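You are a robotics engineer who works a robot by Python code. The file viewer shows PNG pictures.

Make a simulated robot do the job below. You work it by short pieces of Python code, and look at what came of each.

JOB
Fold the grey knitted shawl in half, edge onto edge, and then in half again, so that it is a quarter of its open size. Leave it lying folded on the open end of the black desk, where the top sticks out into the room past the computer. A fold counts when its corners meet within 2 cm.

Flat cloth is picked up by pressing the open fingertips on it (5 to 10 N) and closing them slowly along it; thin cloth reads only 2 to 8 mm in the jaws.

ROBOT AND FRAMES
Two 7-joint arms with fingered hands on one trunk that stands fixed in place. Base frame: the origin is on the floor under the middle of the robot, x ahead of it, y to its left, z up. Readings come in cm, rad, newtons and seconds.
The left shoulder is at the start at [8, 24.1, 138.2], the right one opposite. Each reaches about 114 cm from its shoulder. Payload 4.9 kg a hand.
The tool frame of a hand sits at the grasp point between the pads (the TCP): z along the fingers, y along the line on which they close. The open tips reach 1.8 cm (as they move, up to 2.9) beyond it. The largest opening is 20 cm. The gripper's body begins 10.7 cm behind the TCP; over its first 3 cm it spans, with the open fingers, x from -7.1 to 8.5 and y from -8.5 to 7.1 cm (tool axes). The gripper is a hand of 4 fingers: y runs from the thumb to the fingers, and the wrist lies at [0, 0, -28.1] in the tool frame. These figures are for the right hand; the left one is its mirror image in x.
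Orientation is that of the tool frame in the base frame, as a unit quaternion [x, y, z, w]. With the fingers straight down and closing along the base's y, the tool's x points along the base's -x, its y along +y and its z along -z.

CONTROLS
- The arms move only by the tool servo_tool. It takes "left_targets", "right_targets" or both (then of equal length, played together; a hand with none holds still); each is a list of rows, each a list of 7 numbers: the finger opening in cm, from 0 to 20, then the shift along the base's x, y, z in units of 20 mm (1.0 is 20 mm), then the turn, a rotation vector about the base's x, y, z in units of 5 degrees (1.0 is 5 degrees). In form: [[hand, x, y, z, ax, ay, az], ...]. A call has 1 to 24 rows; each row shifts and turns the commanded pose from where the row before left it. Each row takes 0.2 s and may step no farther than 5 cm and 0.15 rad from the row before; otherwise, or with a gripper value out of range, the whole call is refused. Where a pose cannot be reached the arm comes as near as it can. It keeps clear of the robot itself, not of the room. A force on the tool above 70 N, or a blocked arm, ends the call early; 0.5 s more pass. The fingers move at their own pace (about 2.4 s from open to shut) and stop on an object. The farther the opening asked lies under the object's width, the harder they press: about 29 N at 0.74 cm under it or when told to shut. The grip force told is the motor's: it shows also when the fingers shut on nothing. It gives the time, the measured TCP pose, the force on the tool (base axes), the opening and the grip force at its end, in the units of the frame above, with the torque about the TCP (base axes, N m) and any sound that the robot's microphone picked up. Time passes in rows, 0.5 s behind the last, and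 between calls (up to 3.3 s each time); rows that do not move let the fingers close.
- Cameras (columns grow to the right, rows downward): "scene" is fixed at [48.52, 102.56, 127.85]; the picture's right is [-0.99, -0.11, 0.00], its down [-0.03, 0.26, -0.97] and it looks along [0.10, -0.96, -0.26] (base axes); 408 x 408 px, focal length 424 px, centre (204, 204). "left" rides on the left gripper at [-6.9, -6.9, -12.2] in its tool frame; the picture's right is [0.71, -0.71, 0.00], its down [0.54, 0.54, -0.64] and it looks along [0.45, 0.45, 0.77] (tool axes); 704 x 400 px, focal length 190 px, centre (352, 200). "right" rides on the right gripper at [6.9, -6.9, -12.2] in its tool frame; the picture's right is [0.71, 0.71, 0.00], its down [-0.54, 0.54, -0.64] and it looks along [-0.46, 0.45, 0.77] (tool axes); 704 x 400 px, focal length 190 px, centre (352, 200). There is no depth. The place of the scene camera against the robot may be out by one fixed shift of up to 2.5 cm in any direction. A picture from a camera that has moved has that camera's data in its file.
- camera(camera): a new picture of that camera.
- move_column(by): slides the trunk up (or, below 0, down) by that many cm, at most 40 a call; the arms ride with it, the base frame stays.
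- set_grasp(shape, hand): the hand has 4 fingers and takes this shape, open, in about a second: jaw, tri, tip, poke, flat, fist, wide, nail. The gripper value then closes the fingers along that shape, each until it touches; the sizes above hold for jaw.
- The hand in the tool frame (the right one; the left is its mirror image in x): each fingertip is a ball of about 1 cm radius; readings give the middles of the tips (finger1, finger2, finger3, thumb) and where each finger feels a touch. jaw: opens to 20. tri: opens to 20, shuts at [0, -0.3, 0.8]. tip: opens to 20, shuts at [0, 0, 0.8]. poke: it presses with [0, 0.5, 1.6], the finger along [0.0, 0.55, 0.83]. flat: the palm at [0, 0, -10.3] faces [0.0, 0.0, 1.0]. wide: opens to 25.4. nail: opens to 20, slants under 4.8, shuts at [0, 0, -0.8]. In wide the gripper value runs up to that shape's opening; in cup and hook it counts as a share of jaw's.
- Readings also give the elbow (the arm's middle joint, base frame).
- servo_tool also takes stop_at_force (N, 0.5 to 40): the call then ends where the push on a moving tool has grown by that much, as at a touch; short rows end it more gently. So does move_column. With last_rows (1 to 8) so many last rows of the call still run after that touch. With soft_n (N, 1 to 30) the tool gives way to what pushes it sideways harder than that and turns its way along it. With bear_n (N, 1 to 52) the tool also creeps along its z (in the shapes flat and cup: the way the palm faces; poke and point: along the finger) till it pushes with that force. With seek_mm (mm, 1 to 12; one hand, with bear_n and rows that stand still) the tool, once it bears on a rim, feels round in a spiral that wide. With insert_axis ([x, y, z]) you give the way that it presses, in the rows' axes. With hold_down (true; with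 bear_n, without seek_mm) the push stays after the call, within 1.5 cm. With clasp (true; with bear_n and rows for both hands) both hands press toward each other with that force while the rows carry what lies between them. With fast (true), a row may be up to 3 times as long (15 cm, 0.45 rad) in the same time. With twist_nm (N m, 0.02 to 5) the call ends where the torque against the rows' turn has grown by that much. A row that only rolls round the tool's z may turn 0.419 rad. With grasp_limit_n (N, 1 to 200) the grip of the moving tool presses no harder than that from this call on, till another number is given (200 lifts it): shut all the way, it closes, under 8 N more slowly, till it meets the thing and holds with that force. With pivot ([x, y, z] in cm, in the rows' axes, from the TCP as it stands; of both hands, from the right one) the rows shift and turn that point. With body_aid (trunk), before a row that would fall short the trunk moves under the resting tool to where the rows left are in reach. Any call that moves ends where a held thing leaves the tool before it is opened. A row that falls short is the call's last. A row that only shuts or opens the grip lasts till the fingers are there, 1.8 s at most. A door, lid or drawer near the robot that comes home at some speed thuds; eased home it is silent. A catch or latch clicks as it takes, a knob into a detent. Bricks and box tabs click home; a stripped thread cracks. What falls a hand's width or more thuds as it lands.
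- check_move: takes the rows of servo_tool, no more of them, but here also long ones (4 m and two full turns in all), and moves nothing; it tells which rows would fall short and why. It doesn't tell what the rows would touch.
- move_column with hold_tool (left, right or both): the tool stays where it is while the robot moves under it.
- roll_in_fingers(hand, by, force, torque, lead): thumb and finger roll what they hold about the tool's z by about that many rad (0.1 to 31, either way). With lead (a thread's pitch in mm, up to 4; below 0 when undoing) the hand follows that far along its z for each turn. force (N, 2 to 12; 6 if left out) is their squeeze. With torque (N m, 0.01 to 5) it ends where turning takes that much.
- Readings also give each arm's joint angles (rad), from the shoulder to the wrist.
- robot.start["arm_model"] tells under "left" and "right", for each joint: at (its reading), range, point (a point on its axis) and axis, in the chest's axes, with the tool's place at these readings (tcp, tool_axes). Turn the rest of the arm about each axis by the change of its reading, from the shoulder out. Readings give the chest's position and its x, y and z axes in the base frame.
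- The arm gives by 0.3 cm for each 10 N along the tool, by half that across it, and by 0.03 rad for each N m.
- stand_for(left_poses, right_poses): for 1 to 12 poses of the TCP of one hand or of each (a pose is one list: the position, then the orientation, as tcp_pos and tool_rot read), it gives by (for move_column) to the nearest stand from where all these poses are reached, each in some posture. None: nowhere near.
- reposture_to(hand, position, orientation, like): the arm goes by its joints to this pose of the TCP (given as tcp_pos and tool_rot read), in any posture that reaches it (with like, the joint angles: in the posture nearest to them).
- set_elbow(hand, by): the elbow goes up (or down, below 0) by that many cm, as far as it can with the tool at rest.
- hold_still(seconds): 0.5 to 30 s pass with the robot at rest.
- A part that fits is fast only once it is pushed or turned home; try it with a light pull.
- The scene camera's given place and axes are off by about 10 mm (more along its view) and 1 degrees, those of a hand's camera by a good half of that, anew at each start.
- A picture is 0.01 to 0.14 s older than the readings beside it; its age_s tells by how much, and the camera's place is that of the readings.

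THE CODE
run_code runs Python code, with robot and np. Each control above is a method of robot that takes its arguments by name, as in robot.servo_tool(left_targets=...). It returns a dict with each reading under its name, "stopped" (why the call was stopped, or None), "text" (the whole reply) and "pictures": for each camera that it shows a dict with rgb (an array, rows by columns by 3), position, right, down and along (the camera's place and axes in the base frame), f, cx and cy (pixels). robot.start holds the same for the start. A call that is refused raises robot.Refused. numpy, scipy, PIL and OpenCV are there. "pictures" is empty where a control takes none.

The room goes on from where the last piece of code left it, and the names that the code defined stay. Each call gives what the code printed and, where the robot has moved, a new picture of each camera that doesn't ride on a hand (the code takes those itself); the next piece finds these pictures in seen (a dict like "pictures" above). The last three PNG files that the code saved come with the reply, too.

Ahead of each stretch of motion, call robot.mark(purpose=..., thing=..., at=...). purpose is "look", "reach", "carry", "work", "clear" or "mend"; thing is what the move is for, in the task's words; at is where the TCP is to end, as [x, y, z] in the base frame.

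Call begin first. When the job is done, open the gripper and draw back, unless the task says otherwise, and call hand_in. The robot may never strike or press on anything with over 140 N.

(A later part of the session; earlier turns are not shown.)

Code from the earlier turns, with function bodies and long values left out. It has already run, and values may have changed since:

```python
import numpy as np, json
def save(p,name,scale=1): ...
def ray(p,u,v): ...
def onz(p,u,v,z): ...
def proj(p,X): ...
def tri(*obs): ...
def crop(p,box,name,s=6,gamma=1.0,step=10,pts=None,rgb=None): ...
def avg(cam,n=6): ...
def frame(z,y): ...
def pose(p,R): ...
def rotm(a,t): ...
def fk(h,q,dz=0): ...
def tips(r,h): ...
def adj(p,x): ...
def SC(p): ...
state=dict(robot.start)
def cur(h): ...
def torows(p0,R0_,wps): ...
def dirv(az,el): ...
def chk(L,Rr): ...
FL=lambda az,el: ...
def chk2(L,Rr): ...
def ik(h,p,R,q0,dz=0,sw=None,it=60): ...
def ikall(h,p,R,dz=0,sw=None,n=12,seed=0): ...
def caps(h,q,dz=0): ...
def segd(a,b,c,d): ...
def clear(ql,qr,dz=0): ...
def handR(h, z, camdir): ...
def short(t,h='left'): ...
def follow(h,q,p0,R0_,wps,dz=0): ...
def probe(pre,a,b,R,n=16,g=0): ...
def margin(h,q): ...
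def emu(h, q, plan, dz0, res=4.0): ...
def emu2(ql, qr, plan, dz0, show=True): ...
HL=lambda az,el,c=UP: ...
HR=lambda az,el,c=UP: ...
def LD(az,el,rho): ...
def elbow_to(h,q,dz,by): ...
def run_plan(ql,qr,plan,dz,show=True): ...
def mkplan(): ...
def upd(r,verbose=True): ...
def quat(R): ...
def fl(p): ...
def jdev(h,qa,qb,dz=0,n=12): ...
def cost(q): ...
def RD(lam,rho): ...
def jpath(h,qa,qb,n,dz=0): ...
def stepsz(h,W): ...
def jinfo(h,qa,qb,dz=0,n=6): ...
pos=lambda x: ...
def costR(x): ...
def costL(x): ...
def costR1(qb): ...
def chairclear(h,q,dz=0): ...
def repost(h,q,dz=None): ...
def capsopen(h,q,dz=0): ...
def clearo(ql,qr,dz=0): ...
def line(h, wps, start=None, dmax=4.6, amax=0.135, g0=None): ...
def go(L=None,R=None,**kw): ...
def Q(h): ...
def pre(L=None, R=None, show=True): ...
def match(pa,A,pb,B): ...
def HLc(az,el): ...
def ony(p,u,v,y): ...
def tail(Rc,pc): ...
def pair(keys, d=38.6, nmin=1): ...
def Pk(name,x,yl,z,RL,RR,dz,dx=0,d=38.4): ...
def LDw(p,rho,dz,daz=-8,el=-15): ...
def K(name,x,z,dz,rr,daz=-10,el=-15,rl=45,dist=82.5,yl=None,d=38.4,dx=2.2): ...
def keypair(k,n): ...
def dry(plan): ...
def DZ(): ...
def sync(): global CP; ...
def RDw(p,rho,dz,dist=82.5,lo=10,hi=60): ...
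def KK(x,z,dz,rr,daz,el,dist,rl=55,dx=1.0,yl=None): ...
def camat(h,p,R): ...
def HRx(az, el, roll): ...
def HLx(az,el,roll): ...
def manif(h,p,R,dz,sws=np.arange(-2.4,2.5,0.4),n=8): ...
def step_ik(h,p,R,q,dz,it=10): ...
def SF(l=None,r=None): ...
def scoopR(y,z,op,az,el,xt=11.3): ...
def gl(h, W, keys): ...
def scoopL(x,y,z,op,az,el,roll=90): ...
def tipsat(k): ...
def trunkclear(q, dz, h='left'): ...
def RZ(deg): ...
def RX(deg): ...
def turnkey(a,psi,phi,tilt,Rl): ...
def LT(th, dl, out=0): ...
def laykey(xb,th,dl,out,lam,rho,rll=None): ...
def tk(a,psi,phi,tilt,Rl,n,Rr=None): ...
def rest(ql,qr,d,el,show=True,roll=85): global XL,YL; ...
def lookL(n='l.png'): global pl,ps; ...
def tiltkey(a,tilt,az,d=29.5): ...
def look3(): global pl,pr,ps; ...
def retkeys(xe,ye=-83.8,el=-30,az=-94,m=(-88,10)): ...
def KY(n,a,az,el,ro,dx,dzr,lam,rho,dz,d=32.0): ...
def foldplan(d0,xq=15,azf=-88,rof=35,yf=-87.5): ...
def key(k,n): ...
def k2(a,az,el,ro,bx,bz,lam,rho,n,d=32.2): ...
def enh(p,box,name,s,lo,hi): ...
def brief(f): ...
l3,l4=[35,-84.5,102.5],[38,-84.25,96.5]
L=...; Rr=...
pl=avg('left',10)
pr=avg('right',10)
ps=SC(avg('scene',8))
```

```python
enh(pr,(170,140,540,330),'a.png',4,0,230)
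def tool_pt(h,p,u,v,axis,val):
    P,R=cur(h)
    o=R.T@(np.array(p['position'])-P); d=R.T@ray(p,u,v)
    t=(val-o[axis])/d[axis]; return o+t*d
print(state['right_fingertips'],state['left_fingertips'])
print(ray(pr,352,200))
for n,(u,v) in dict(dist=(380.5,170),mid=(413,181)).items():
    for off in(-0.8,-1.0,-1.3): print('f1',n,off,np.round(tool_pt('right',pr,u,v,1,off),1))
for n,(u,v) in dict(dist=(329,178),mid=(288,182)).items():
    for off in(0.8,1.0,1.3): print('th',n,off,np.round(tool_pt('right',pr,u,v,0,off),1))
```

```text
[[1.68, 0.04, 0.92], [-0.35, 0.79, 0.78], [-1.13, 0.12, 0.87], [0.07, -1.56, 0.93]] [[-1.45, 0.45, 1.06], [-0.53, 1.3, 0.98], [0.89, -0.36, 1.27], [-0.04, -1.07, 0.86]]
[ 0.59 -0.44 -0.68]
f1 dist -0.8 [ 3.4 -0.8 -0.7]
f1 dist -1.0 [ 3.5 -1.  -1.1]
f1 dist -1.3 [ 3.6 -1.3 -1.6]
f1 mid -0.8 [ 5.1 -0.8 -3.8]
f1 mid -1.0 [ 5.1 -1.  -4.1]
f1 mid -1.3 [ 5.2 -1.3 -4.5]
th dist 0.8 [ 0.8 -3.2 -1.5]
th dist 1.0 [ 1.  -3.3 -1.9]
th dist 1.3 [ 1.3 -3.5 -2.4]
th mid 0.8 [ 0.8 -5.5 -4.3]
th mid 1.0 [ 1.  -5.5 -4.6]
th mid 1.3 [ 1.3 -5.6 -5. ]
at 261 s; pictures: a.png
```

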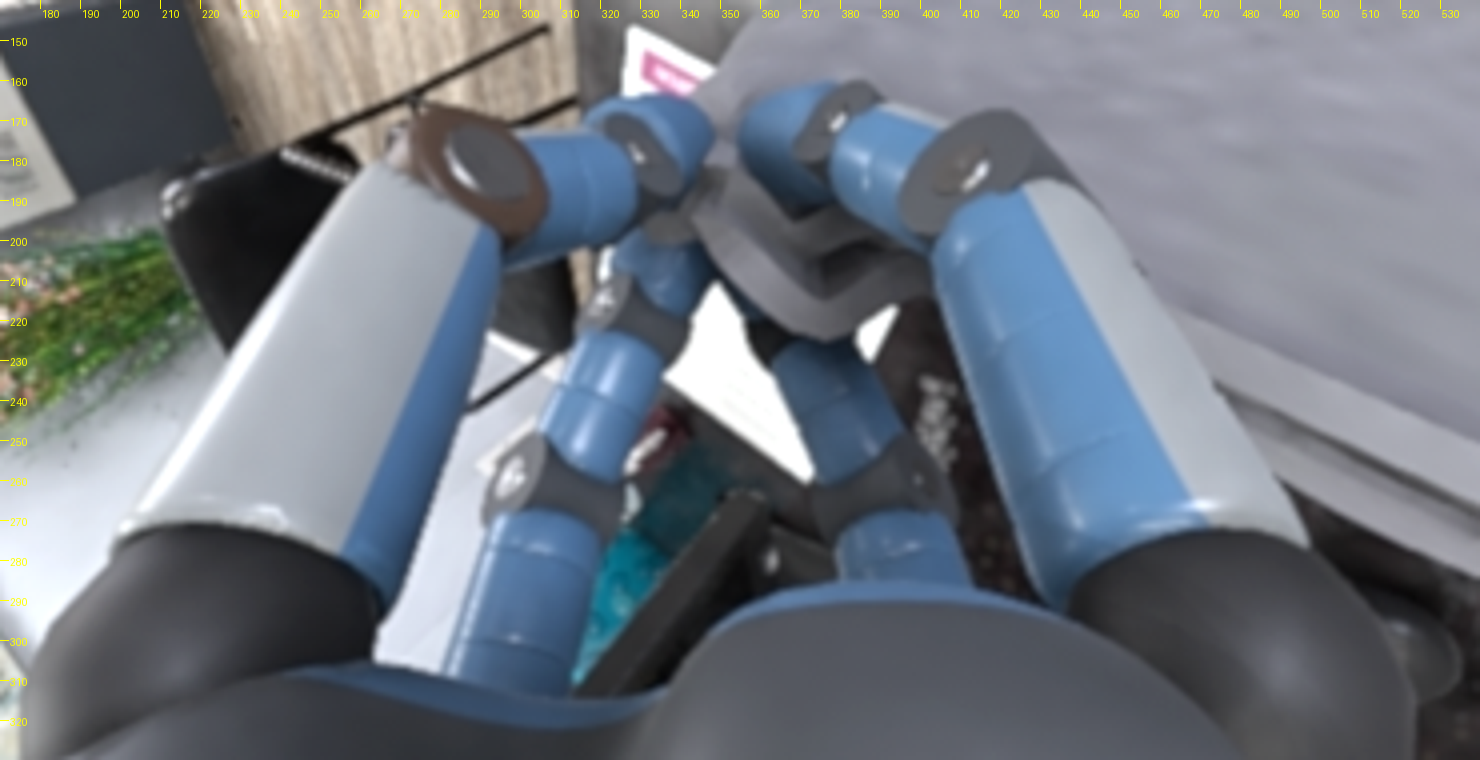

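```python
sync()
T=np.array(state['right_fingertips'])
for lam,rho in [(32,6),(32,15),(32,22),(28,22),(36,15),(25,25)]:
    R=RD(lam,rho)
    print(lam,rho,'tips',np.round(T@R.T,1).tolist(),'dj',np.round(R@[3.5,0,-1.1],1),'mj',np.round(R@[5.1,0,-4.1],1),'cam',np.round(R@[6.9,-6.9,-12.2],1))
d0=DZ(); d2=-39.6
for lam,rho in [(32,15),(32,22),(28,20),(36,20)]:
    print('---',lam,rho)
    plan=[KY('cc',[38.1,-84.64,96.4],-77,-19,0,0.05,1.93,35,-5,d2,d=31.6),
    KY('f1',[32.5,-85.3,92],-79,-20,10,1,1,35,0,d2),
    KY('f2',[25.5,-86.3,88.5],-84,-21,22,1,0,34,rho*0.5,d2),
    KY('f3',[20.5,-86.5,84],-88,-21,31,0.5,-1.5,lam,rho*0.9,d2),
    KY('f4',[18,-86.5,81],-90,-21,35,1.0,-2.2,lam,rho,d2),
    KY('f5',[18,-88.3,81],-90,-21,35,1.5,-2.2,lam,rho,d2)]
    run_plan(Q('left'),Q('right'),plan,d0)
```

```text
32 6 tips [[-1.0, 0.5, -1.5], [0.9, -0.1, -0.7], [0.9, -1.1, -0.3], [-1.1, -1.4, -0.3]] dj [-2.4  2.7 -0.6] mj [-3.8  5.2  1.2] cam [-10.8   6.5   9.3]
32 15 tips [[-0.8, 0.5, -1.7], [1.0, -0.1, -0.6], [0.9, -1.1, -0.1], [-1.1, -1.4, -0.5]] dj [-2.3  2.7 -1. ] mj [-3.9  5.2  0.6] cam [-12.1   6.5   7.5]
32 22 tips [[-0.5, 0.5, -1.8], [1.1, -0.1, -0.5], [1.0, -1.1, -0.0], [-1.0, -1.4, -0.6]] dj [-2.2  2.7 -1.3] mj [-3.9  5.2  0.1] cam [-12.9   6.5   5.9]
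28 22 tips [[-0.6, 0.6, -1.7], [1.1, -0.1, -0.5], [1.0, -1.0, -0.1], [-0.9, -1.4, -0.7]] dj [-2.2  2.7 -1.1] mj [-4.1  5.1  0.4] cam [-13.1   5.7   6.3]
36 15 tips [[-0.7, 0.4, -1.7], [1.0, -0.2, -0.6], [0.9, -1.1, -0.0], [-1.1, -1.4, -0.4]] dj [-2.2  2.6 -1.2] mj [-3.8  5.3  0.2] cam [-12.    7.2   7. ]
25 25 tips [[-0.5, 0.7, -1.7], [1.1, -0.0, -0.4], [1.0, -1.0, -0.1], [-0.9, -1.3, -0.8]] dj [-2.2  2.7 -1.1] mj [-4.2  5.   0.5] cam [-13.5   5.2   5.9]
--- 32 15
cc      L [-1.1  1.6 -1.   0.4  0.8 -0.5  2.6] e0.0 (0.32, 7) [ 24. -18. 100.] | R [ 1.4  2.  -2.   0.5  1.7 -1.3 -1.7] e0.0 (0.19, 2) [ 19. -65. 114.] 3.2 ('up', 'sh')
f1      L [-1.1  1.5 -1.1  0.5  0.7 -0.6  2.6] e0.0 (0.41, 7) [ 24. -18.  96.] | R [ 1.6  2.  -2.   0.8  1.7 -1.1 -1.6] e0.0 (0.19, 2) [ 11. -67. 114.] 3.8 ('up', 'sh')
f2      L [-1.2  1.5 -1.1  0.5  0.8 -0.5  2.4] e0.1 (0.49, 7) [ 23. -19.  95.] | R [ 1.8  1.9 -1.9  0.9  1.8 -1.  -1.6] e0.0 (0.07, 1) [  2. -67. 112.] 2.0 ('fo', 'sh')
f3      L [-1.2  1.4 -1.2  0.6  0.8 -0.5  2.2] e0.1 (0.54, 4) [ 22. -19.  93.] | R [ 1.8  2.  -2.3  1.   2.3 -0.7 -1.8] e0.0 (0.03, 1) [  0. -66. 114.] 1.8 ('fo', 'sh')
f4      L [-1.2  1.4 -1.2  0.6  0.8 -0.4  2.2] e0.0 (0.56, 4) [ 21. -19.  91.] | R [ 1.8  2.  -2.4  1.   2.4 -0.6 -1.9] e0.0 (0.03, 1) [ -0. -66. 114.] 1.7 ('fo', 'sh')
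f5      L [-1.4  1.5 -1.1  0.2  1.2 -0.3  1.7] e0.1 (0.16, 4) [ 13. -21.  94.] | R [ 1.8  1.9 -2.4  0.9  2.4 -0.6 -1.9] e0.0 (0.06, 1) [  1. -67. 111.] -6.2 ('up', 'sh')
--- 32 22
cc      L [-1.1  1.6 -1.   0.4  0.8 -0.5  2.6] e0.0 (0.32, 7) [ 24. -18. 100.] | R [ 1.4  2.  -2.   0.5  1.7 -1.3 -1.7] e0.0 (0.19, 2) [ 19. -65. 114.] 3.2 ('up', 'sh')
f1      L [-1.1  1.5 -1.1  0.5  0.7 -0.6  2.6] e0.0 (0.41, 7) [ 24. -18.  96.] | R [ 1.6  2.  -2.   0.8  1.7 -1.1 -1.6] e0.0 (0.19, 2) [ 11. -67. 114.] 3.8 ('up', 'sh')
f2      L [-1.2  1.5 -1.1  0.5  0.8 -0.5  2.4] e0.1 (0.49, 7) [ 23. -19.  95.] | R [ 1.8  1.9 -1.9  0.9  1.8 -0.9 -1.6] e0.0 (0.04, 1) [  1. -67. 112.] 2.0 ('fo', 'sh')
f3      L [-1.2  1.4 -1.2  0.6  0.8 -0.5  2.2] e0.1 (0.54, 4) [ 22. -19.  93.] | R [ 1.8  2.  -2.4  1.   2.6 -0.6 -1.9] e0.0 (0.03, 1) [  0. -65. 115.] 1.8 ('fo', 'sh')
f4      L [-1.2  1.4 -1.2  0.6  0.8 -0.4  2.2] e0.0 (0.56, 4) [ 21. -19.  91.] | R [ 1.8  2.  -2.5  1.   2.8 -0.5 -2.1] e0.0 (0.03, 1) [ -0. -66. 114.] 1.7 ('fo', 'sh')
f5      L [-1.4  1.5 -1.1  0.2  1.2 -0.3  1.7] e0.1 (0.16, 4) [ 13. -21.  94.] | R [ 1.8  2.  -2.5  0.9  2.8 -0.6 -2.1] e0.0 (0.06, 1) [  1. -67. 112.] -6.2 ('up', 'sh')
--- 28 20
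cc      L [-1.1  1.6 -1.   0.4  0.8 -0.5  2.6] e0.0 (0.32, 7) [ 24. -18. 100.] | R [ 1.4  2.  -2.   0.5  1.7 -1.3 -1.7] e0.0 (0.19, 2) [ 19. -65. 114.] 3.2 ('up', 'sh')
f1      L [-1.1  1.5 -1.1  0.5  0.7 -0.6  2.6] e0.0 (0.41, 7) [ 24. -18.  96.] | R [ 1.6  2.  -2.   0.8  1.7 -1.1 -1.6] e0.0 (0.19, 2) [ 11. -67. 114.] 3.8 ('up', 'sh')
f2      L [-1.2  1.5 -1.1  0.5  0.8 -0.5  2.4] e0.1 (0.49, 7) [ 23. -19.  95.] | R [ 1.8  1.9 -1.9  0.9  1.8 -0.9 -1.6] e0.0 (0.05, 1) [  2. -67. 112.] 2.0 ('fo', 'sh')
f3      L [-1.2  1.4 -1.2  0.6  0.8 -0.5  2.2] e0.1 (0.54, 4) [ 22. -19.  93.] | R [ 1.8  2.  -2.3  0.9  2.4 -0.8 -1.9] e0.0 (0.03, 1) [  0. -66. 112.] 1.8 ('fo', 'sh')
f4      L [-1.2  1.4 -1.2  0.6  0.8 -0.4  2.2] e0.0 (0.56, 4) [ 21. -19.  91.] | R [ 1.8  2.  -2.4  0.9  2.6 -0.7 -2.1] e0.0 (0.03, 1) [ -0. -66. 112.] 1.7 ('fo', 'sh')
f5      L [-1.4  1.5 -1.1  0.2  1.2 -0.3  1.7] e0.1 (0.16, 4) [ 13. -21.  94.] | R [ 1.8  1.9 -2.4  0.8  2.6 -0.7 -2.1] e0.0 (0.07, 1) [  1. -67. 110.] -6.2 ('up', 'sh')
--- 36 20
cc      L [-1.1  1.6 -1.   0.4  0.8 -0.5  2.6] e0.0 (0.32, 7) [ 24. -18. 100.] | R [ 1.4  2.  -2.   0.5  1.7 -1.3 -1.7] e0.0 (0.19, 2) [ 19. -65. 114.] 3.2 ('up', 'sh')
f1      L [-1.1  1.5 -1.1  0.5  0.7 -0.6  2.6] e0.0 (0.41, 7) [ 24. -18.  96.] | R [ 1.6  2.  -2.   0.8  1.7 -1.1 -1.6] e0.0 (0.19, 2) [ 11. -67. 114.] 3.8 ('up', 'sh')
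f2      L [-1.2  1.5 -1.1  0.5  0.8 -0.5  2.4] e0.1 (0.49, 7) [ 23. -19.  95.] | R [ 1.8  1.9 -1.9  0.9  1.8 -0.9 -1.6] e0.0 (0.05, 1) [  2. -67. 112.] 2.0 ('fo', 'sh')
f3      L [-1.2  1.4 -1.2  0.6  0.8 -0.5  2.2] e0.1 (0.54, 4) [ 22. -19.  93.] | R [ 1.8  2.1 -2.4  1.1  2.4 -0.5 -1.8] e0.0 (0.03, 1) [  0. -65. 116.] 1.8 ('fo', 'sh')
f4      L [-1.2  1.4 -1.2  0.6  0.8 -0.4  2.2] e0.0 (0.56, 4) [ 21. -19.  91.] | R [ 1.8  2.  -2.5  1.1  2.6 -0.4 -2. ] e0.0 (0.03, 1) [ -0. -65. 115.] 1.7 ('fo', 'sh')
f5      L [-1.4  1.5 -1.1  0.2  1.2 -0.3  1.7] e0.1 (0.16, 4) [ 13. -21.  94.] | R [ 1.8  2.  -2.5  1.   2.6 -0.5 -2. ] e0.0 (0.06, 1) [  1. -66. 114.] -6.2 ('up', 'sh')
at 261 s; pictures: none, as the robot has not moved
```

```python
robot.mark(purpose='work',thing='second fold of the grey shawl',at=[19.5,-86.6,82])
dn=state['trunk travel left (down, up)'][0]; print(dn)
r=robot.move_column(by=max(dn+0.3,-17.5),hold_tool='both'); upd(r); sync()
def foldback(xl=19.5,xr=18.2):
    return pair([k2([32.5,-85.3,92.5],-79,-20,10,33,93.5,35,0,4,d=32.0),
                 k2([25.5,-86.1,88.8],-84,-21,22,25.5,88.8,34,7,5,d=31.9),
                 k2([21,-86.4,84.5],-87,-21,31,20,83.8,32,13,4,d=31.6),
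                 k2([xl,-86.5,82.5],-88,-21,35,xr,81.5,32,16,3,d=31.3)],d=31.8)
L,Rr=foldback(); print(len(L)); pre(L,Rr)
for a,b in zip(L,Rr): print(np.round(a[0],1),np.round(b[0],1),round(np.linalg.norm(a[0]-b[0]),2),a[2],b[2])
```

```text
-17.9
t 264.6 stopped None dz -39.5
  left [38.21, -84.48, 96.49] q [-1.11  1.57 -1.09  0.42  0.86 -0.53  2.63] el [24.71, -17.69, 100.45] w 0.01 gf 14.8 F [-0.4, -1.6, -1.2]
  right [38.2, -116.31, 98.37] q [ 1.41  1.98 -2.04  0.54  1.74 -1.25 -1.7 ] el [18.28, -65.0, 114.4] w 0.67 gf 14.9 F [0.5, 2.0, -0.2]
16
left 16 [-1.17  1.43 -1.31  0.6   0.81 -0.44  2.25] e0.03 (0.39, 7) [ 22. -19.  93.]
right 16 [ 1.84  2.05 -2.44  1.02  2.54 -0.6  -1.95] e0.05 (0.03, 1) [ -0. -65. 115.]
clear (np.float64(1.7), 'fo', 'sh') | every row is in reach
[ 36.8 -84.7  95.4] [  37.  -116.5   97.1] 31.86 0 0
[ 35.3 -84.9  94.4] [  35.7 -116.7   95.8] 31.84 0 0
[ 33.9 -85.1  93.4] [  34.4 -116.9   94.6] 31.82 0 0
[ 32.5 -85.3  92.5] [  33.  -117.1   93.5] 31.8 0 0
[ 31.1 -85.5  91.7] [  31.5 -117.3   92.5] 31.8 0 0
[ 29.6 -85.7  91. ] [  30.  -117.5   91.6] 31.8 0 0
[ 28.2 -85.8  90.3] [  28.5 -117.6   90.7] 31.8 0 0
[ 26.8 -86.   89.6] [  26.9 -117.8   89.8] 31.8 0 0
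[ 25.5 -86.1  88.8] [  25.5 -117.9   88.8] 31.8 0 0
[ 24.2 -86.2  87.8] [  24.  -118.    87.6] 31.8 0 0
[ 23.  -86.3  86.6] [  22.5 -118.1   86.2] 31.8 0 0
[ 21.9 -86.3  85.5] [  21.1 -118.1   84.9] 31.8 0 0
[ 21.  -86.4  84.5] [  20.  -118.2   83.8] 31.8 0 0
[ 20.4 -86.4  83.7] [  19.2 -118.2   82.9] 31.8 0 0
[ 19.8 -86.5  83.1] [  18.6 -118.2   82.1] 31.8 0 0
[ 19.5 -86.5  82.5] [  18.2 -118.3   81.5] 31.8 0 0
at 265 s; pictures: scene
```

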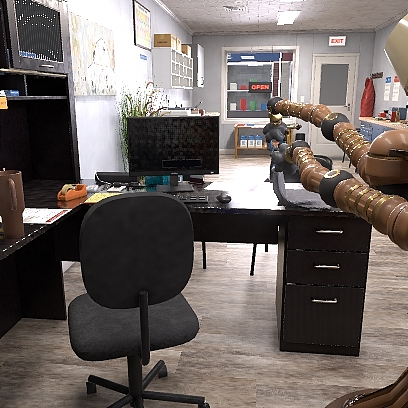

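```python
robot.mark(purpose='work',thing='second fold of the grey shawl',at=[19.5,-86.5,82.5])
go(L,Rr)
pl=avg('left',6); pr=avg('right',6); ps=SC(avg('scene',4))
save(pl,'l.png',2); save(pr,'r.png',2); crop(ps,(260,140,380,230),'s.png',s=9)
```

```text
t 269.2 stopped None dz -39.4
  left [19.54, -86.48, 82.42] q [-1.18  1.42 -1.28  0.59  0.79 -0.43  2.23] el [21.45, -18.43, 93.24] w 0.01 gf 15.2 F [0.3, -0.5, 0.2]
  right [18.12, -118.11, 81.36] q [ 1.87  2.02 -2.35  1.03  2.41 -0.62 -1.88] el [-1.29, -64.85, 115.5] w 0.67 gf 15.2 F [0.2, 1.3, 0.1]
   ["left joints allow a turn about the tool's z of: [1.222, -1.396]", "right joints allow a turn about the tool's z of: [5.061, -1.047]"]
at 269 s; pictures: scene, l.png, r.png, s.png
```

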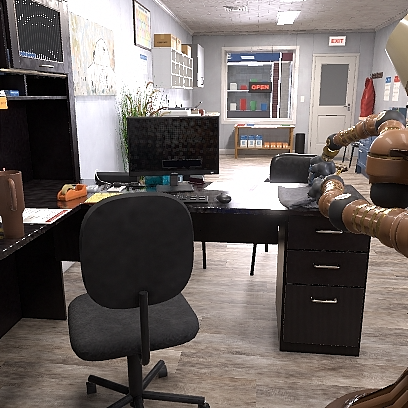

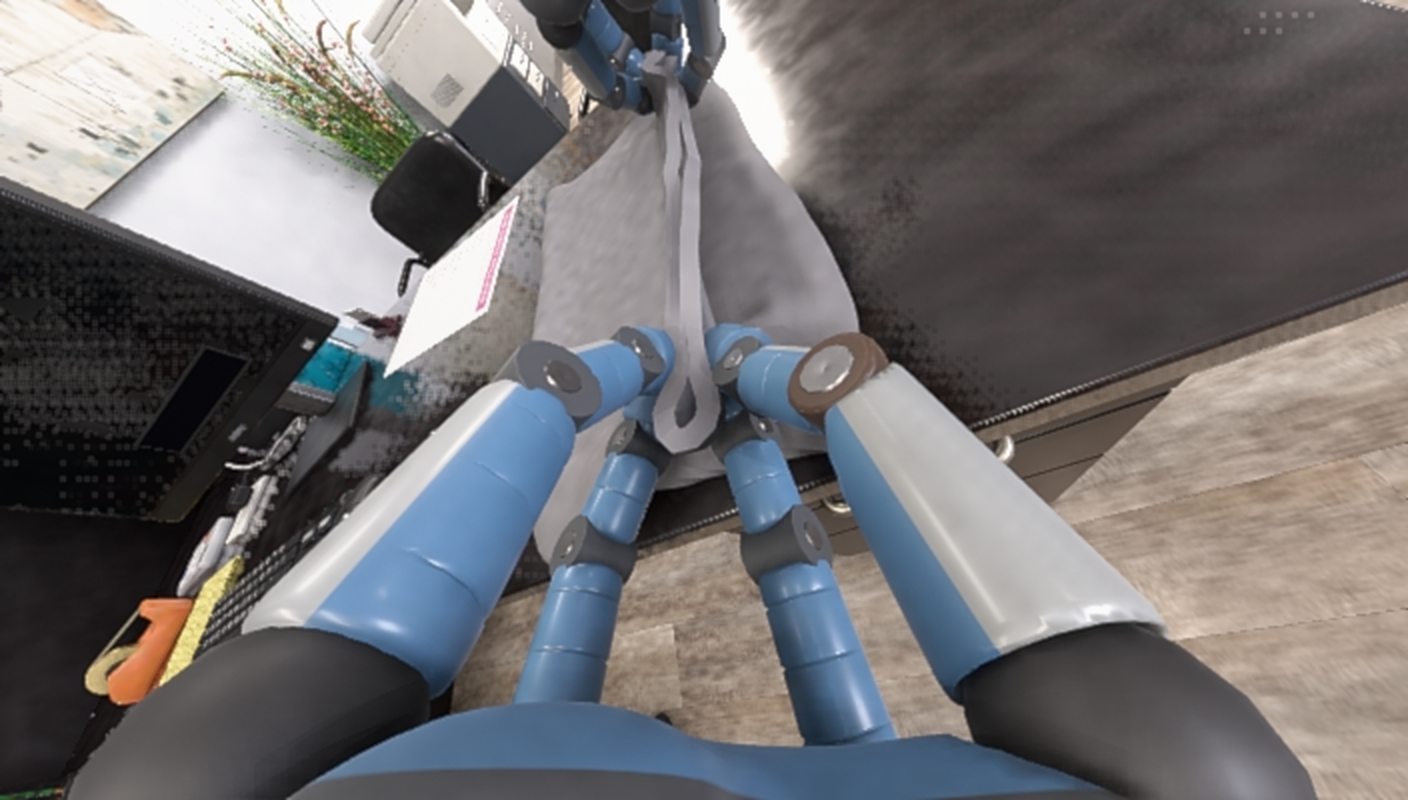

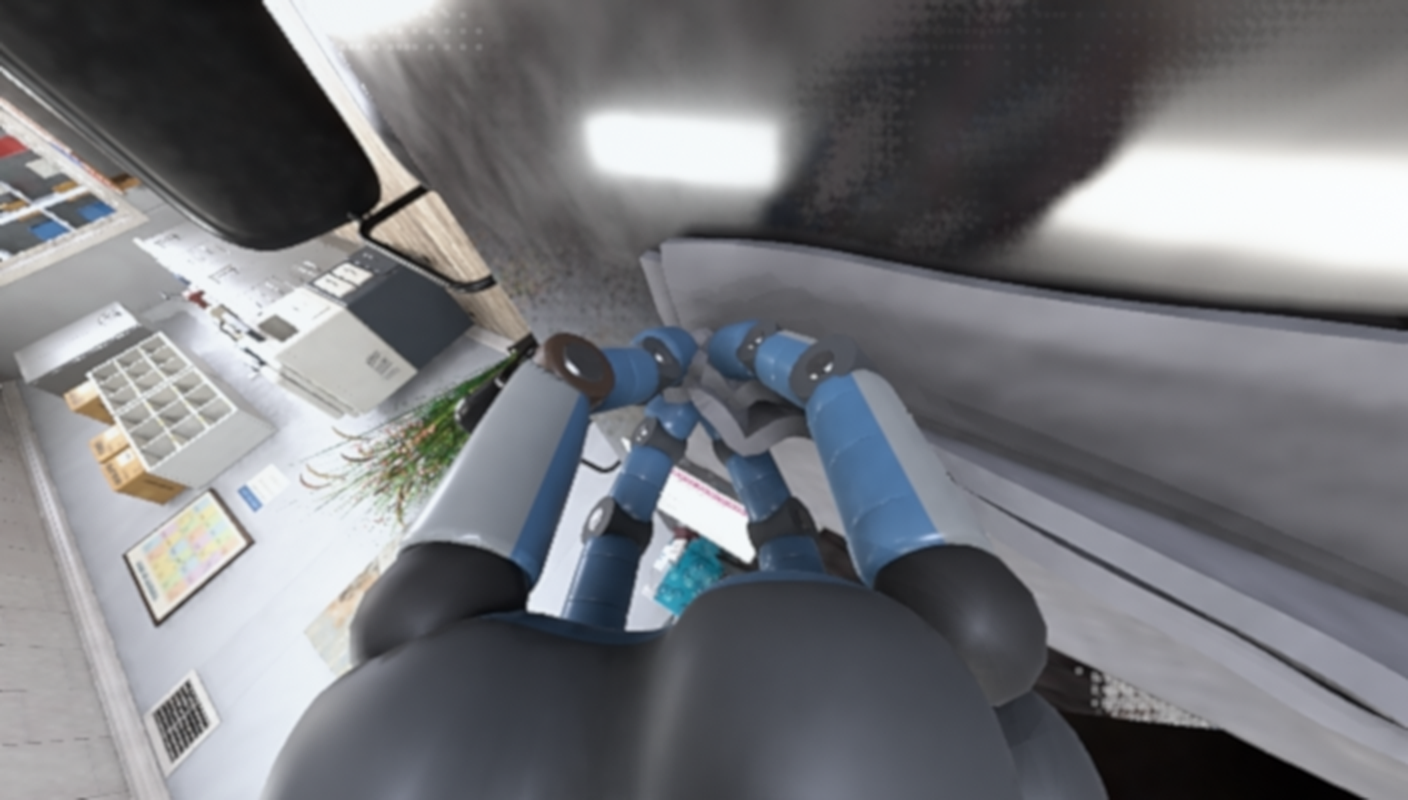

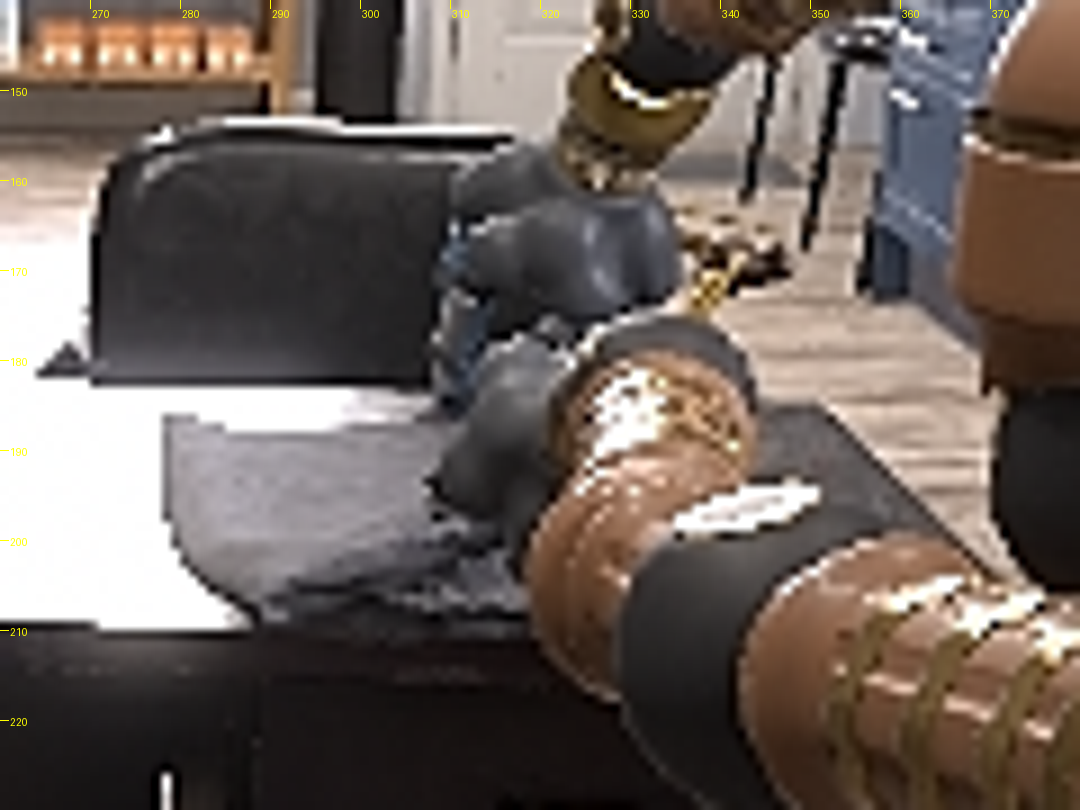

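```python
pl=avg('left',10); pr=avg('right',10)
enh(pr,(295,100,425,200),'a.png',10,30,210)
enh(pl,(300,130,460,280),'b.png',7,10,220)
enh(pl,(290,0,420,110),'c.png',9,30,230)
print(pr['position'],pl['position'])
print(tips(state,'right'))
```

```text
[   5.88 -111.63   88.83] [ 13.93 -78.13  94.15]
[[  17.4  -117.56   79.67]
 [  19.1  -118.09   80.82]
 [  19.16 -119.17   81.25]
 [  17.07 -119.49   80.82]]
at 269 s; pictures: a.png, b.png, c.png
```

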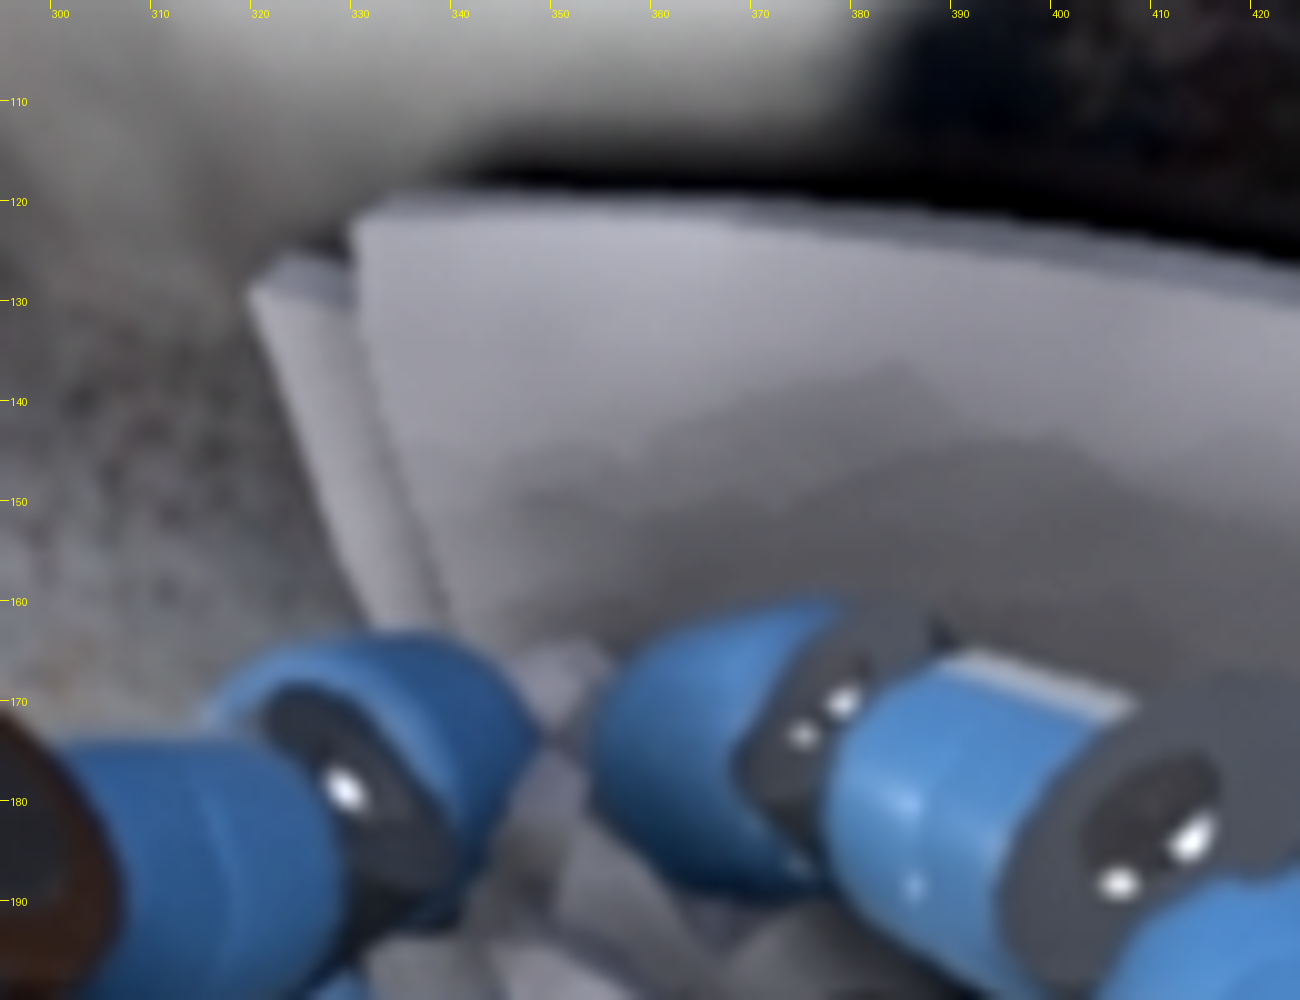

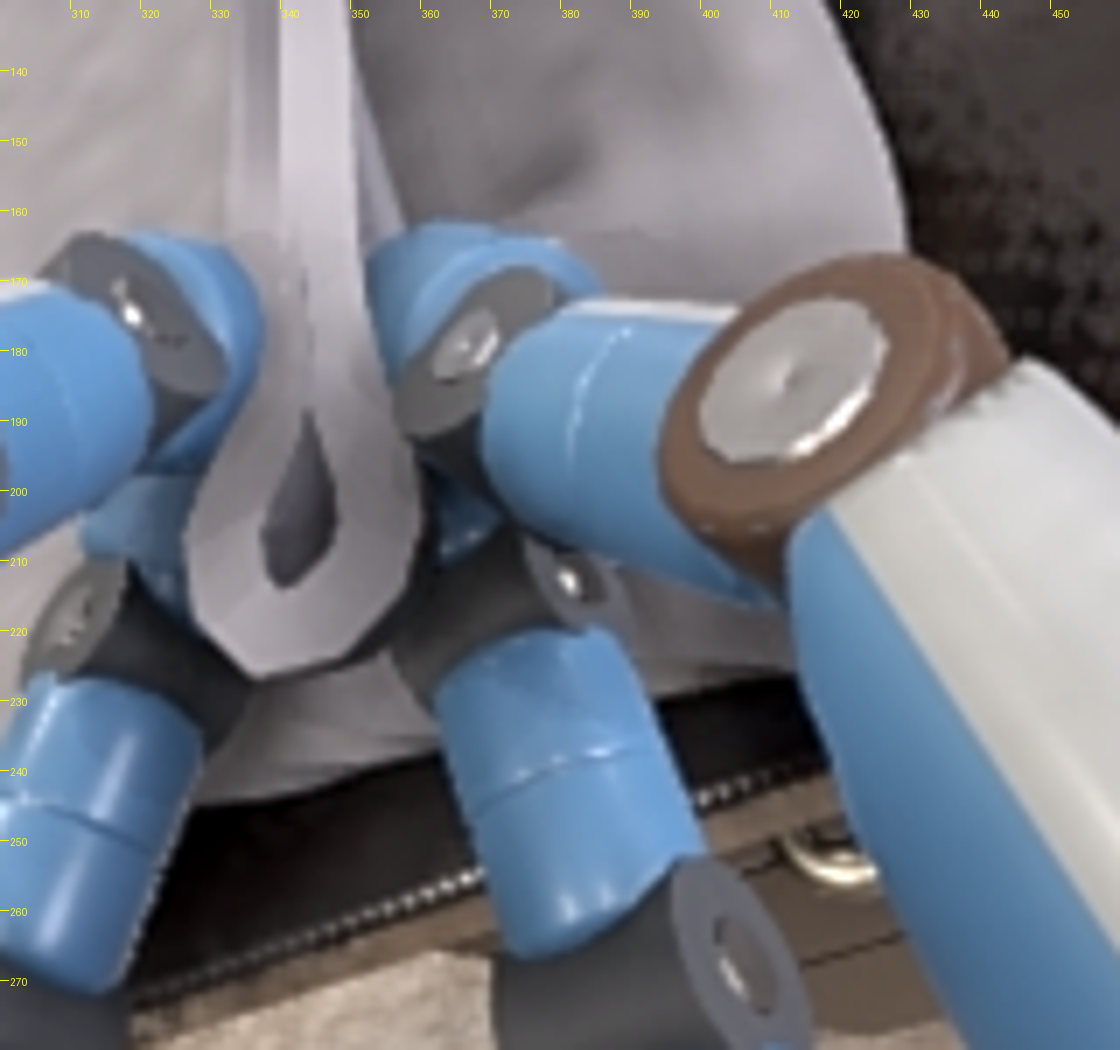

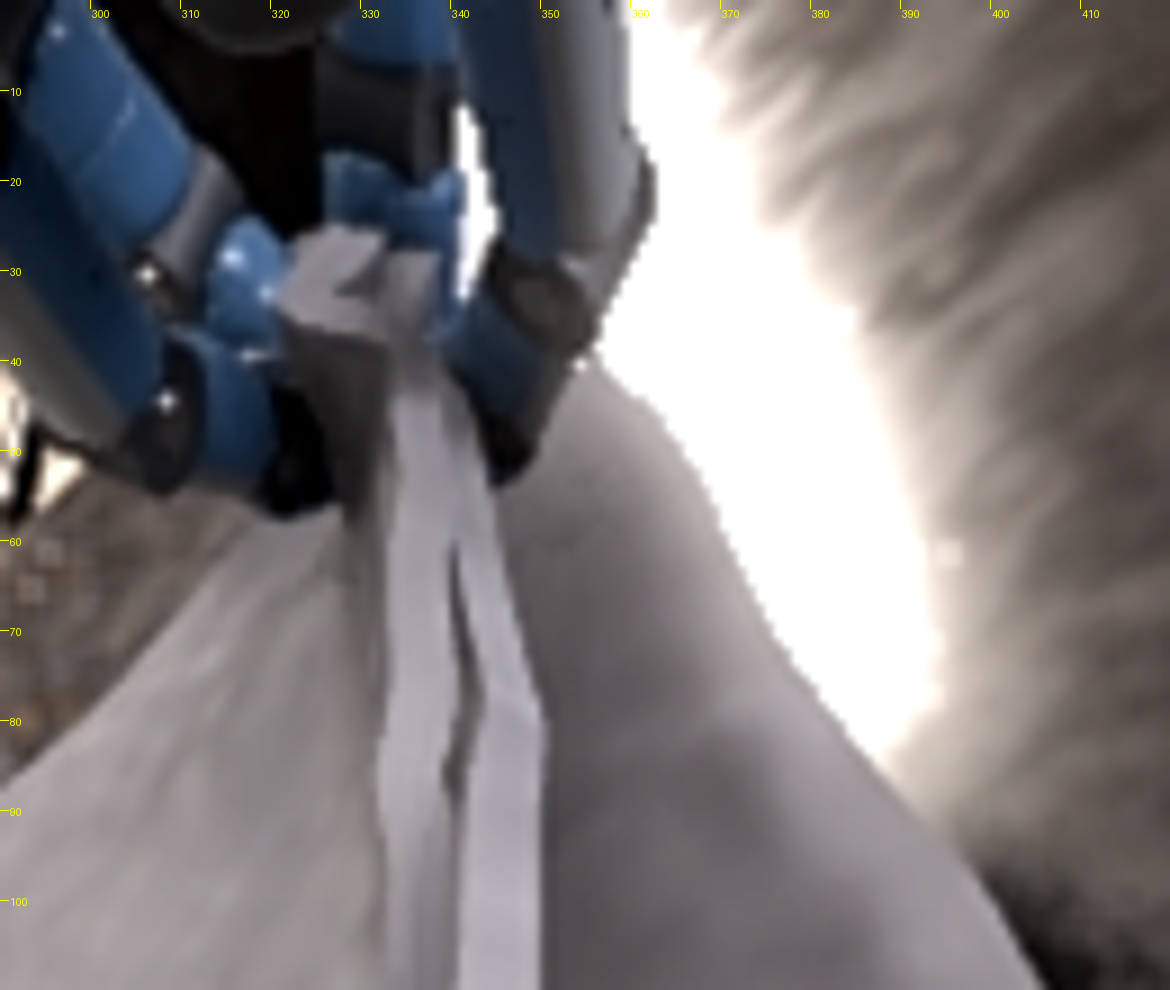

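```python
for n,u in dict(Bt=(330,122.3),Bb=(334,119.7),Ct=(319.7,129),Cb=(324,125.5),hemB=(340,162),hemC=(332,162)).items():
    print(n,[np.round(onz(pr,*u,z),2).tolist() for z in (75.6,76.2,76.8,77.2)])
for u in [(380,120),(420,126),(500,143),(600,158),(700,165)]:
    print(u,np.round(onz(pr,*u,75.8),1),np.round(onz(pr,*u,76.3),1))
for u in [(329,245),(360,238),(395,229),(412,226)]:
    print('ridge',u,np.round(onz(pl,*u,76.2),1))
for u in [(320,272),(365,256),(405,243)]:
    print('edge',u,np.round(onz(pl,*u,75.6),1))
for u in [(429,165),(425,145),(418,130),(400,100),(375,75)]:
    print('bottom edge',u,np.round(onz(pl,*u,76.6),1),np.round(onz(pl,*u,77.6),1))
```

```text
Bt [[16.13, -123.94, 75.6], [15.67, -123.39, 76.2], [15.2, -122.83, 76.8], [14.89, -122.46, 77.2]]
Bb [[15.74, -123.34, 75.6], [15.29, -122.81, 76.2], [14.85, -122.28, 76.8], [14.55, -121.92, 77.2]]
Ct [[17.25, -125.68, 75.6], [16.74, -125.05, 76.2], [16.22, -124.41, 76.8], [15.88, -123.98, 77.2]]
Cb [[16.68, -124.89, 75.6], [16.19, -124.29, 76.2], [15.7, -123.69, 76.8], [15.37, -123.29, 77.2]]
hemB [[21.49, -124.01, 75.6], [20.79, -123.45, 76.2], [20.08, -122.88, 76.8], [19.6, -122.51, 77.2]]
hemC [[21.96, -125.36, 75.6], [21.23, -124.74, 76.2], [20.5, -124.12, 76.8], [20.01, -123.7, 77.2]]
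(380, 120) [  14.7 -118.3   75.8] [  14.4 -118.    76.3]
(420, 126) [  14.6 -115.    75.8] [  14.3 -114.8   76.3]
(500, 143) [  14.8 -109.8   75.8] [  14.5 -109.8   76.3]
(600, 158) [  14.6 -105.2   75.8] [  14.3 -105.5   76.3]
(700, 165) [  14.1 -102.3   75.8] [  13.8 -102.7   76.3]
ridge (329, 245) [ 27.2 -85.8  76.2]
ridge (360, 238) [ 22.9 -85.2  76.2]
ridge (395, 229) [ 18.9 -84.7  76.2]
ridge (412, 226) [ 17.2 -84.4  76.2]
edge (320, 272) [ 29.4 -83.3  75.6]
edge (365, 256) [ 23.1 -83.3  75.6]
edge (405, 243) [ 18.5 -83.2  75.6]
bottom edge (429, 165) [ 13.4 -89.6  76.6] [ 13.5 -88.9  77.6]
bottom edge (425, 145) [ 12.9 -92.1  76.6] [ 13.  -91.3  77.6]
bottom edge (418, 130) [ 12.8 -94.4  76.6] [ 12.9 -93.5  77.6]
bottom edge (400, 100) [  13.  -100.6   76.6] [ 13.  -99.3  77.6]
bottom edge (375, 75) [  14.4 -108.9   76.6] [  14.4 -107.2   77.6]
at 269 s; pictures: none, as the robot has not moved
```

```python
sync()
print([np.round(proj(pr,t),1) for t in tips(state,'right')])
pL,RL=cur('left'); pR,RR=cur('right')
L=line('left',[([19.6,-86.9,81.8],HLx(-88,-21,35),0,3)])
Rr=line('right',[([18.0,-117.3,80.5],RD(32,17),0,3)])
pre(L,Rr)
print(chk2(None,line('right',[([18.0,-117.3,79.3],RD(32,17),0,3),([19.4,-119.5,79.3],RD(32,17),0,3)])))
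```

```text
[array([367.9, 176.6]), array([358.1, 196.9]), array([345.4, 196.9]), array([340.5, 176.6])]
left 3 [-1.21  1.42 -1.28  0.52  0.85 -0.41  2.17] e0.02 (0.49, 4) [ 20. -19.  93.]
right 3 [ 1.84  2.06 -2.49  1.08  2.61 -0.55 -1.98] e0.03 (0.03, 1) [ -0. -65. 116.]
clear (np.float64(0.7), 'fo', 'sh') | every row is in reach
every row is in reach
at 269 s; pictures: scene
```

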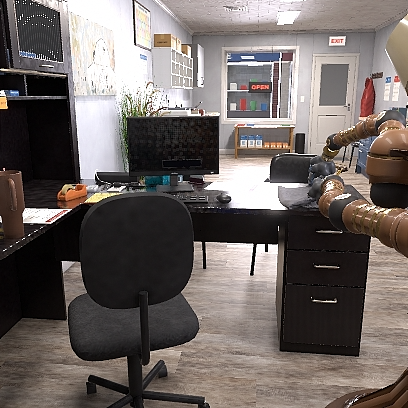

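```python
robot.mark(purpose='work',thing='line up the corners of the grey shawl',at=[18.0,-117.3,79.5])
L=line('left',[([19.6,-86.9,81.8],HLx(-88,-21,35),0,2)])
Rr=line('right',[([18.0,-117.3,80.4],RD(32,17),0,2),([18.0,-117.3,78.8],RD(32,17),0,8)])
go(L,Rr,stop_at_force=3.5)
print(state['text'][-1500:])
pl=avg('left',6); pr=avg('right',6)
enh(pr,(295,90,425,200),'a.png',9,30,210)
enh(pl,(290,0,420,110),'c.png',8,30,230)
```

```text
t 270.2 stopped None dz -39.3
  left [19.76, -86.63, 82.03] q [-1.19  1.42 -1.28  0.55  0.82 -0.42  2.2 ] el [20.84, -18.55, 93.02] w 0.01 gf 14.9 F [-0.1, 0.0, 0.0]
  right [17.88, -117.34, 80.47] q [ 1.87  2.05 -2.41  1.09  2.49 -0.55 -1.91] el [-1.7, -64.31, 116.24] w 0.67 gf 15.2 F [0.3, 0.4, 0.2]
   ['left hand out of reach, approached as far as the arm can: row 2 (row 2: the arm would meet the other arm; short by 0.4 cm and 0.0 rad)', "left joints allow a turn about the tool's z of: [0.349, -1.222]", "right joints allow a turn about the tool's z of: [5.061, -1.047]"]
t: 0.0
left_tcp_pos: [57.0, 14.55, 120.68]
left_tool_rot: [0.001, 1.0, 0.0, -0.001]
left_ft_force: [-0.1, 0.1, 0.6]
left_wrist_torque: [0.0, 0.01, -0.01]
left_gripper_width: 19.98
left_finger_force: 0.1
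left_shape: jaw
left_fingertips: [[-10.95, 0.02, 0.87], [0.01, 11.0, 0.79], [11.0, 0.05, 0.8], [0.01, -10.97, 0.82]]
left_joint angles: [0.81, 1.737, -1.419, 2.093, -1.356, 1.618, -0.271]
left_elbow: [41.4, 53.14, 146.27]
right_tcp_pos: [69.43, -42.34, 117.74]
right_tool_rot: [0.0, 1.0, 0.0, -0.001]
right_ft_force: [-0.5, 0.2, -1.1]
right_wrist_torque: [-0.03, 0.03, -0.01]
right_gripper_width: 19.99
right_finger_force: 0.0
right_shape: jaw
right_fingertips: [[10.88, 0.0, 0.82], [-0.02, 10.94, 0.83], [-10.82, -0.01, 0.72], [-0.04, -11.02, 0.75]]
right_joint angles: [-0.506, 1.641, 1.463, 1.672, 1.494, 1.669, 0.398]
right_elbow: [49.03, -6.14, 141.91]
trunk travel left (down, up): [-40.0, 44.0]
chest position: [0.66, 0.17, 138.08]
chest axes: [[1.0, 0.0, -0.0051], [0.0, 1.0, -0.0008], [0.0051, 0.0008, 1.0]]
at 270 s; pictures: scene, a.png, c.png
```

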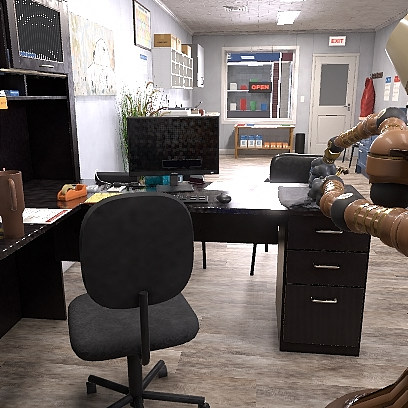

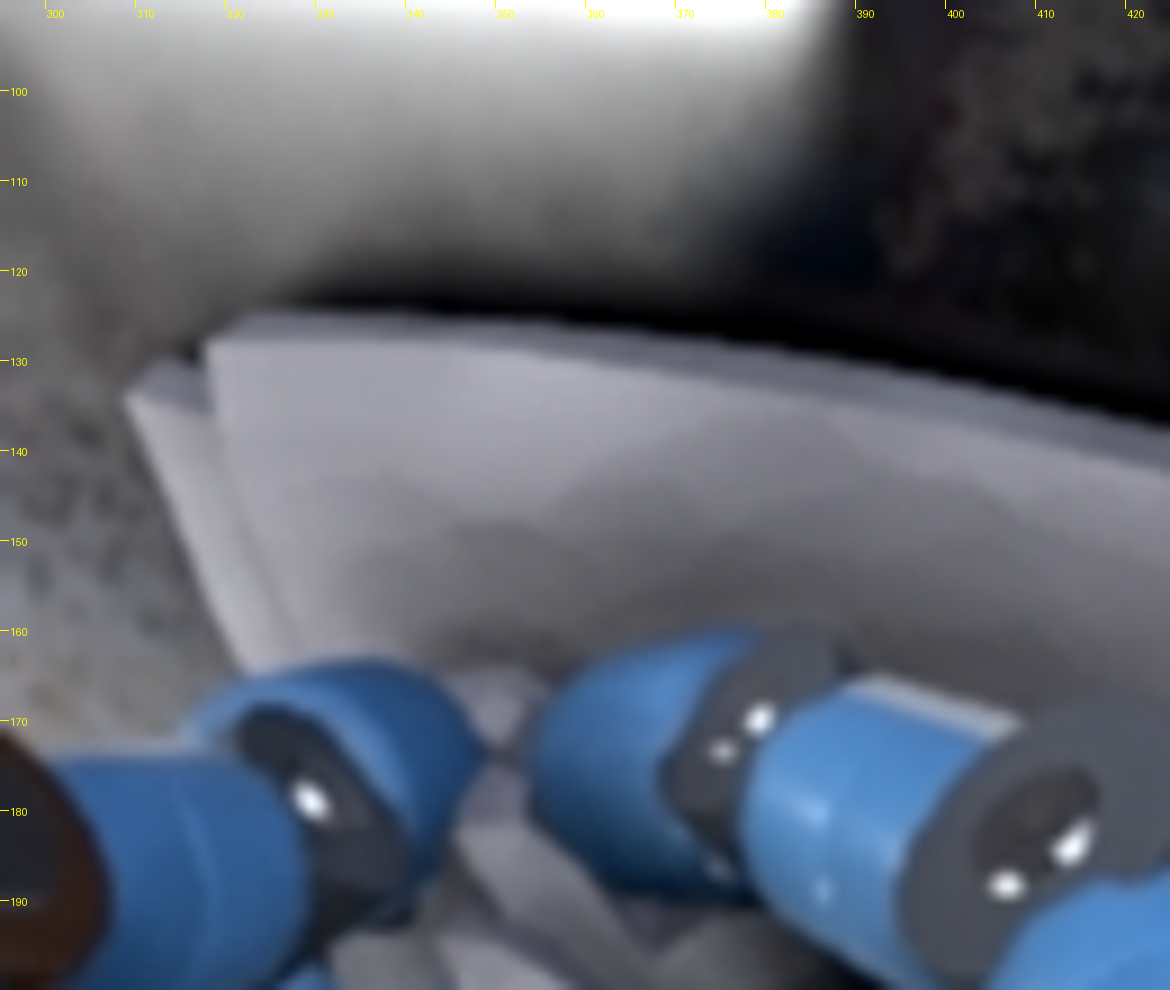

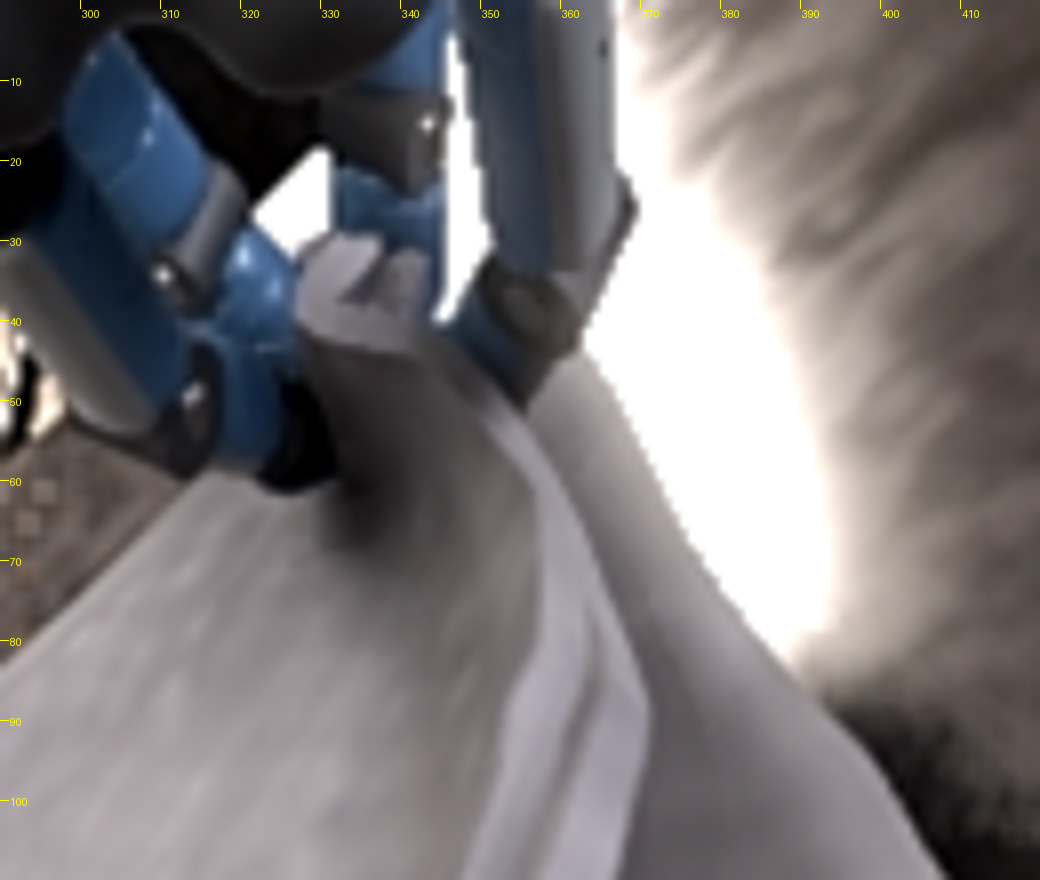

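```python
sync()
Rr=line('right',[([18.0,-117.3,78.6],RD(32,17),0,9)])
go(None,Rr,stop_at_force=3.5)
pl=avg('left',6); pr=avg('right',6)
enh(pr,(285,100,415,210),'a.png',9,30,210)
enh(pl,(290,0,420,110),'c.png',8,30,230)
print(tips(state,'right')); print({k:v for k,v in state.items() if 'touch' in k or 'feel' in k})
```

```text
t 272.6 stopped stopped in row 8 (right hand): the force on the tool changed by as much as was asked; the commanded pose now lies on the row's line, as far along as the tool got dz -39.4
  left [19.75, -86.61, 82.04] q [-1.19  1.42 -1.28  0.55  0.82 -0.42  2.2 ] el [20.84, -18.55, 93.02] w 0.01 gf 15.2 F [-1.0, 0.2, -0.9]
  right [17.94, -117.36, 79.39] q [ 1.87  2.04 -2.43  1.09  2.51 -0.54 -1.92] el [-1.41, -64.52, 115.73] w 0.68 gf 15.5 F [-0.3, -0.5, 2.8]
   ["right joints allow a turn about the tool's z of: [5.061, -1.047]", "stopped in row 8 (right hand): the force on the tool changed by as much as was asked; the commanded pose now lies on the row's line, as far along as the tool got"]
[[  17.26 -116.82   77.69]
 [  18.93 -117.34   78.87]
 [  18.98 -118.42   79.31]
 [  16.9  -118.74   78.83]]
{}
at 273 s; pictures: scene, a.png, c.png
```

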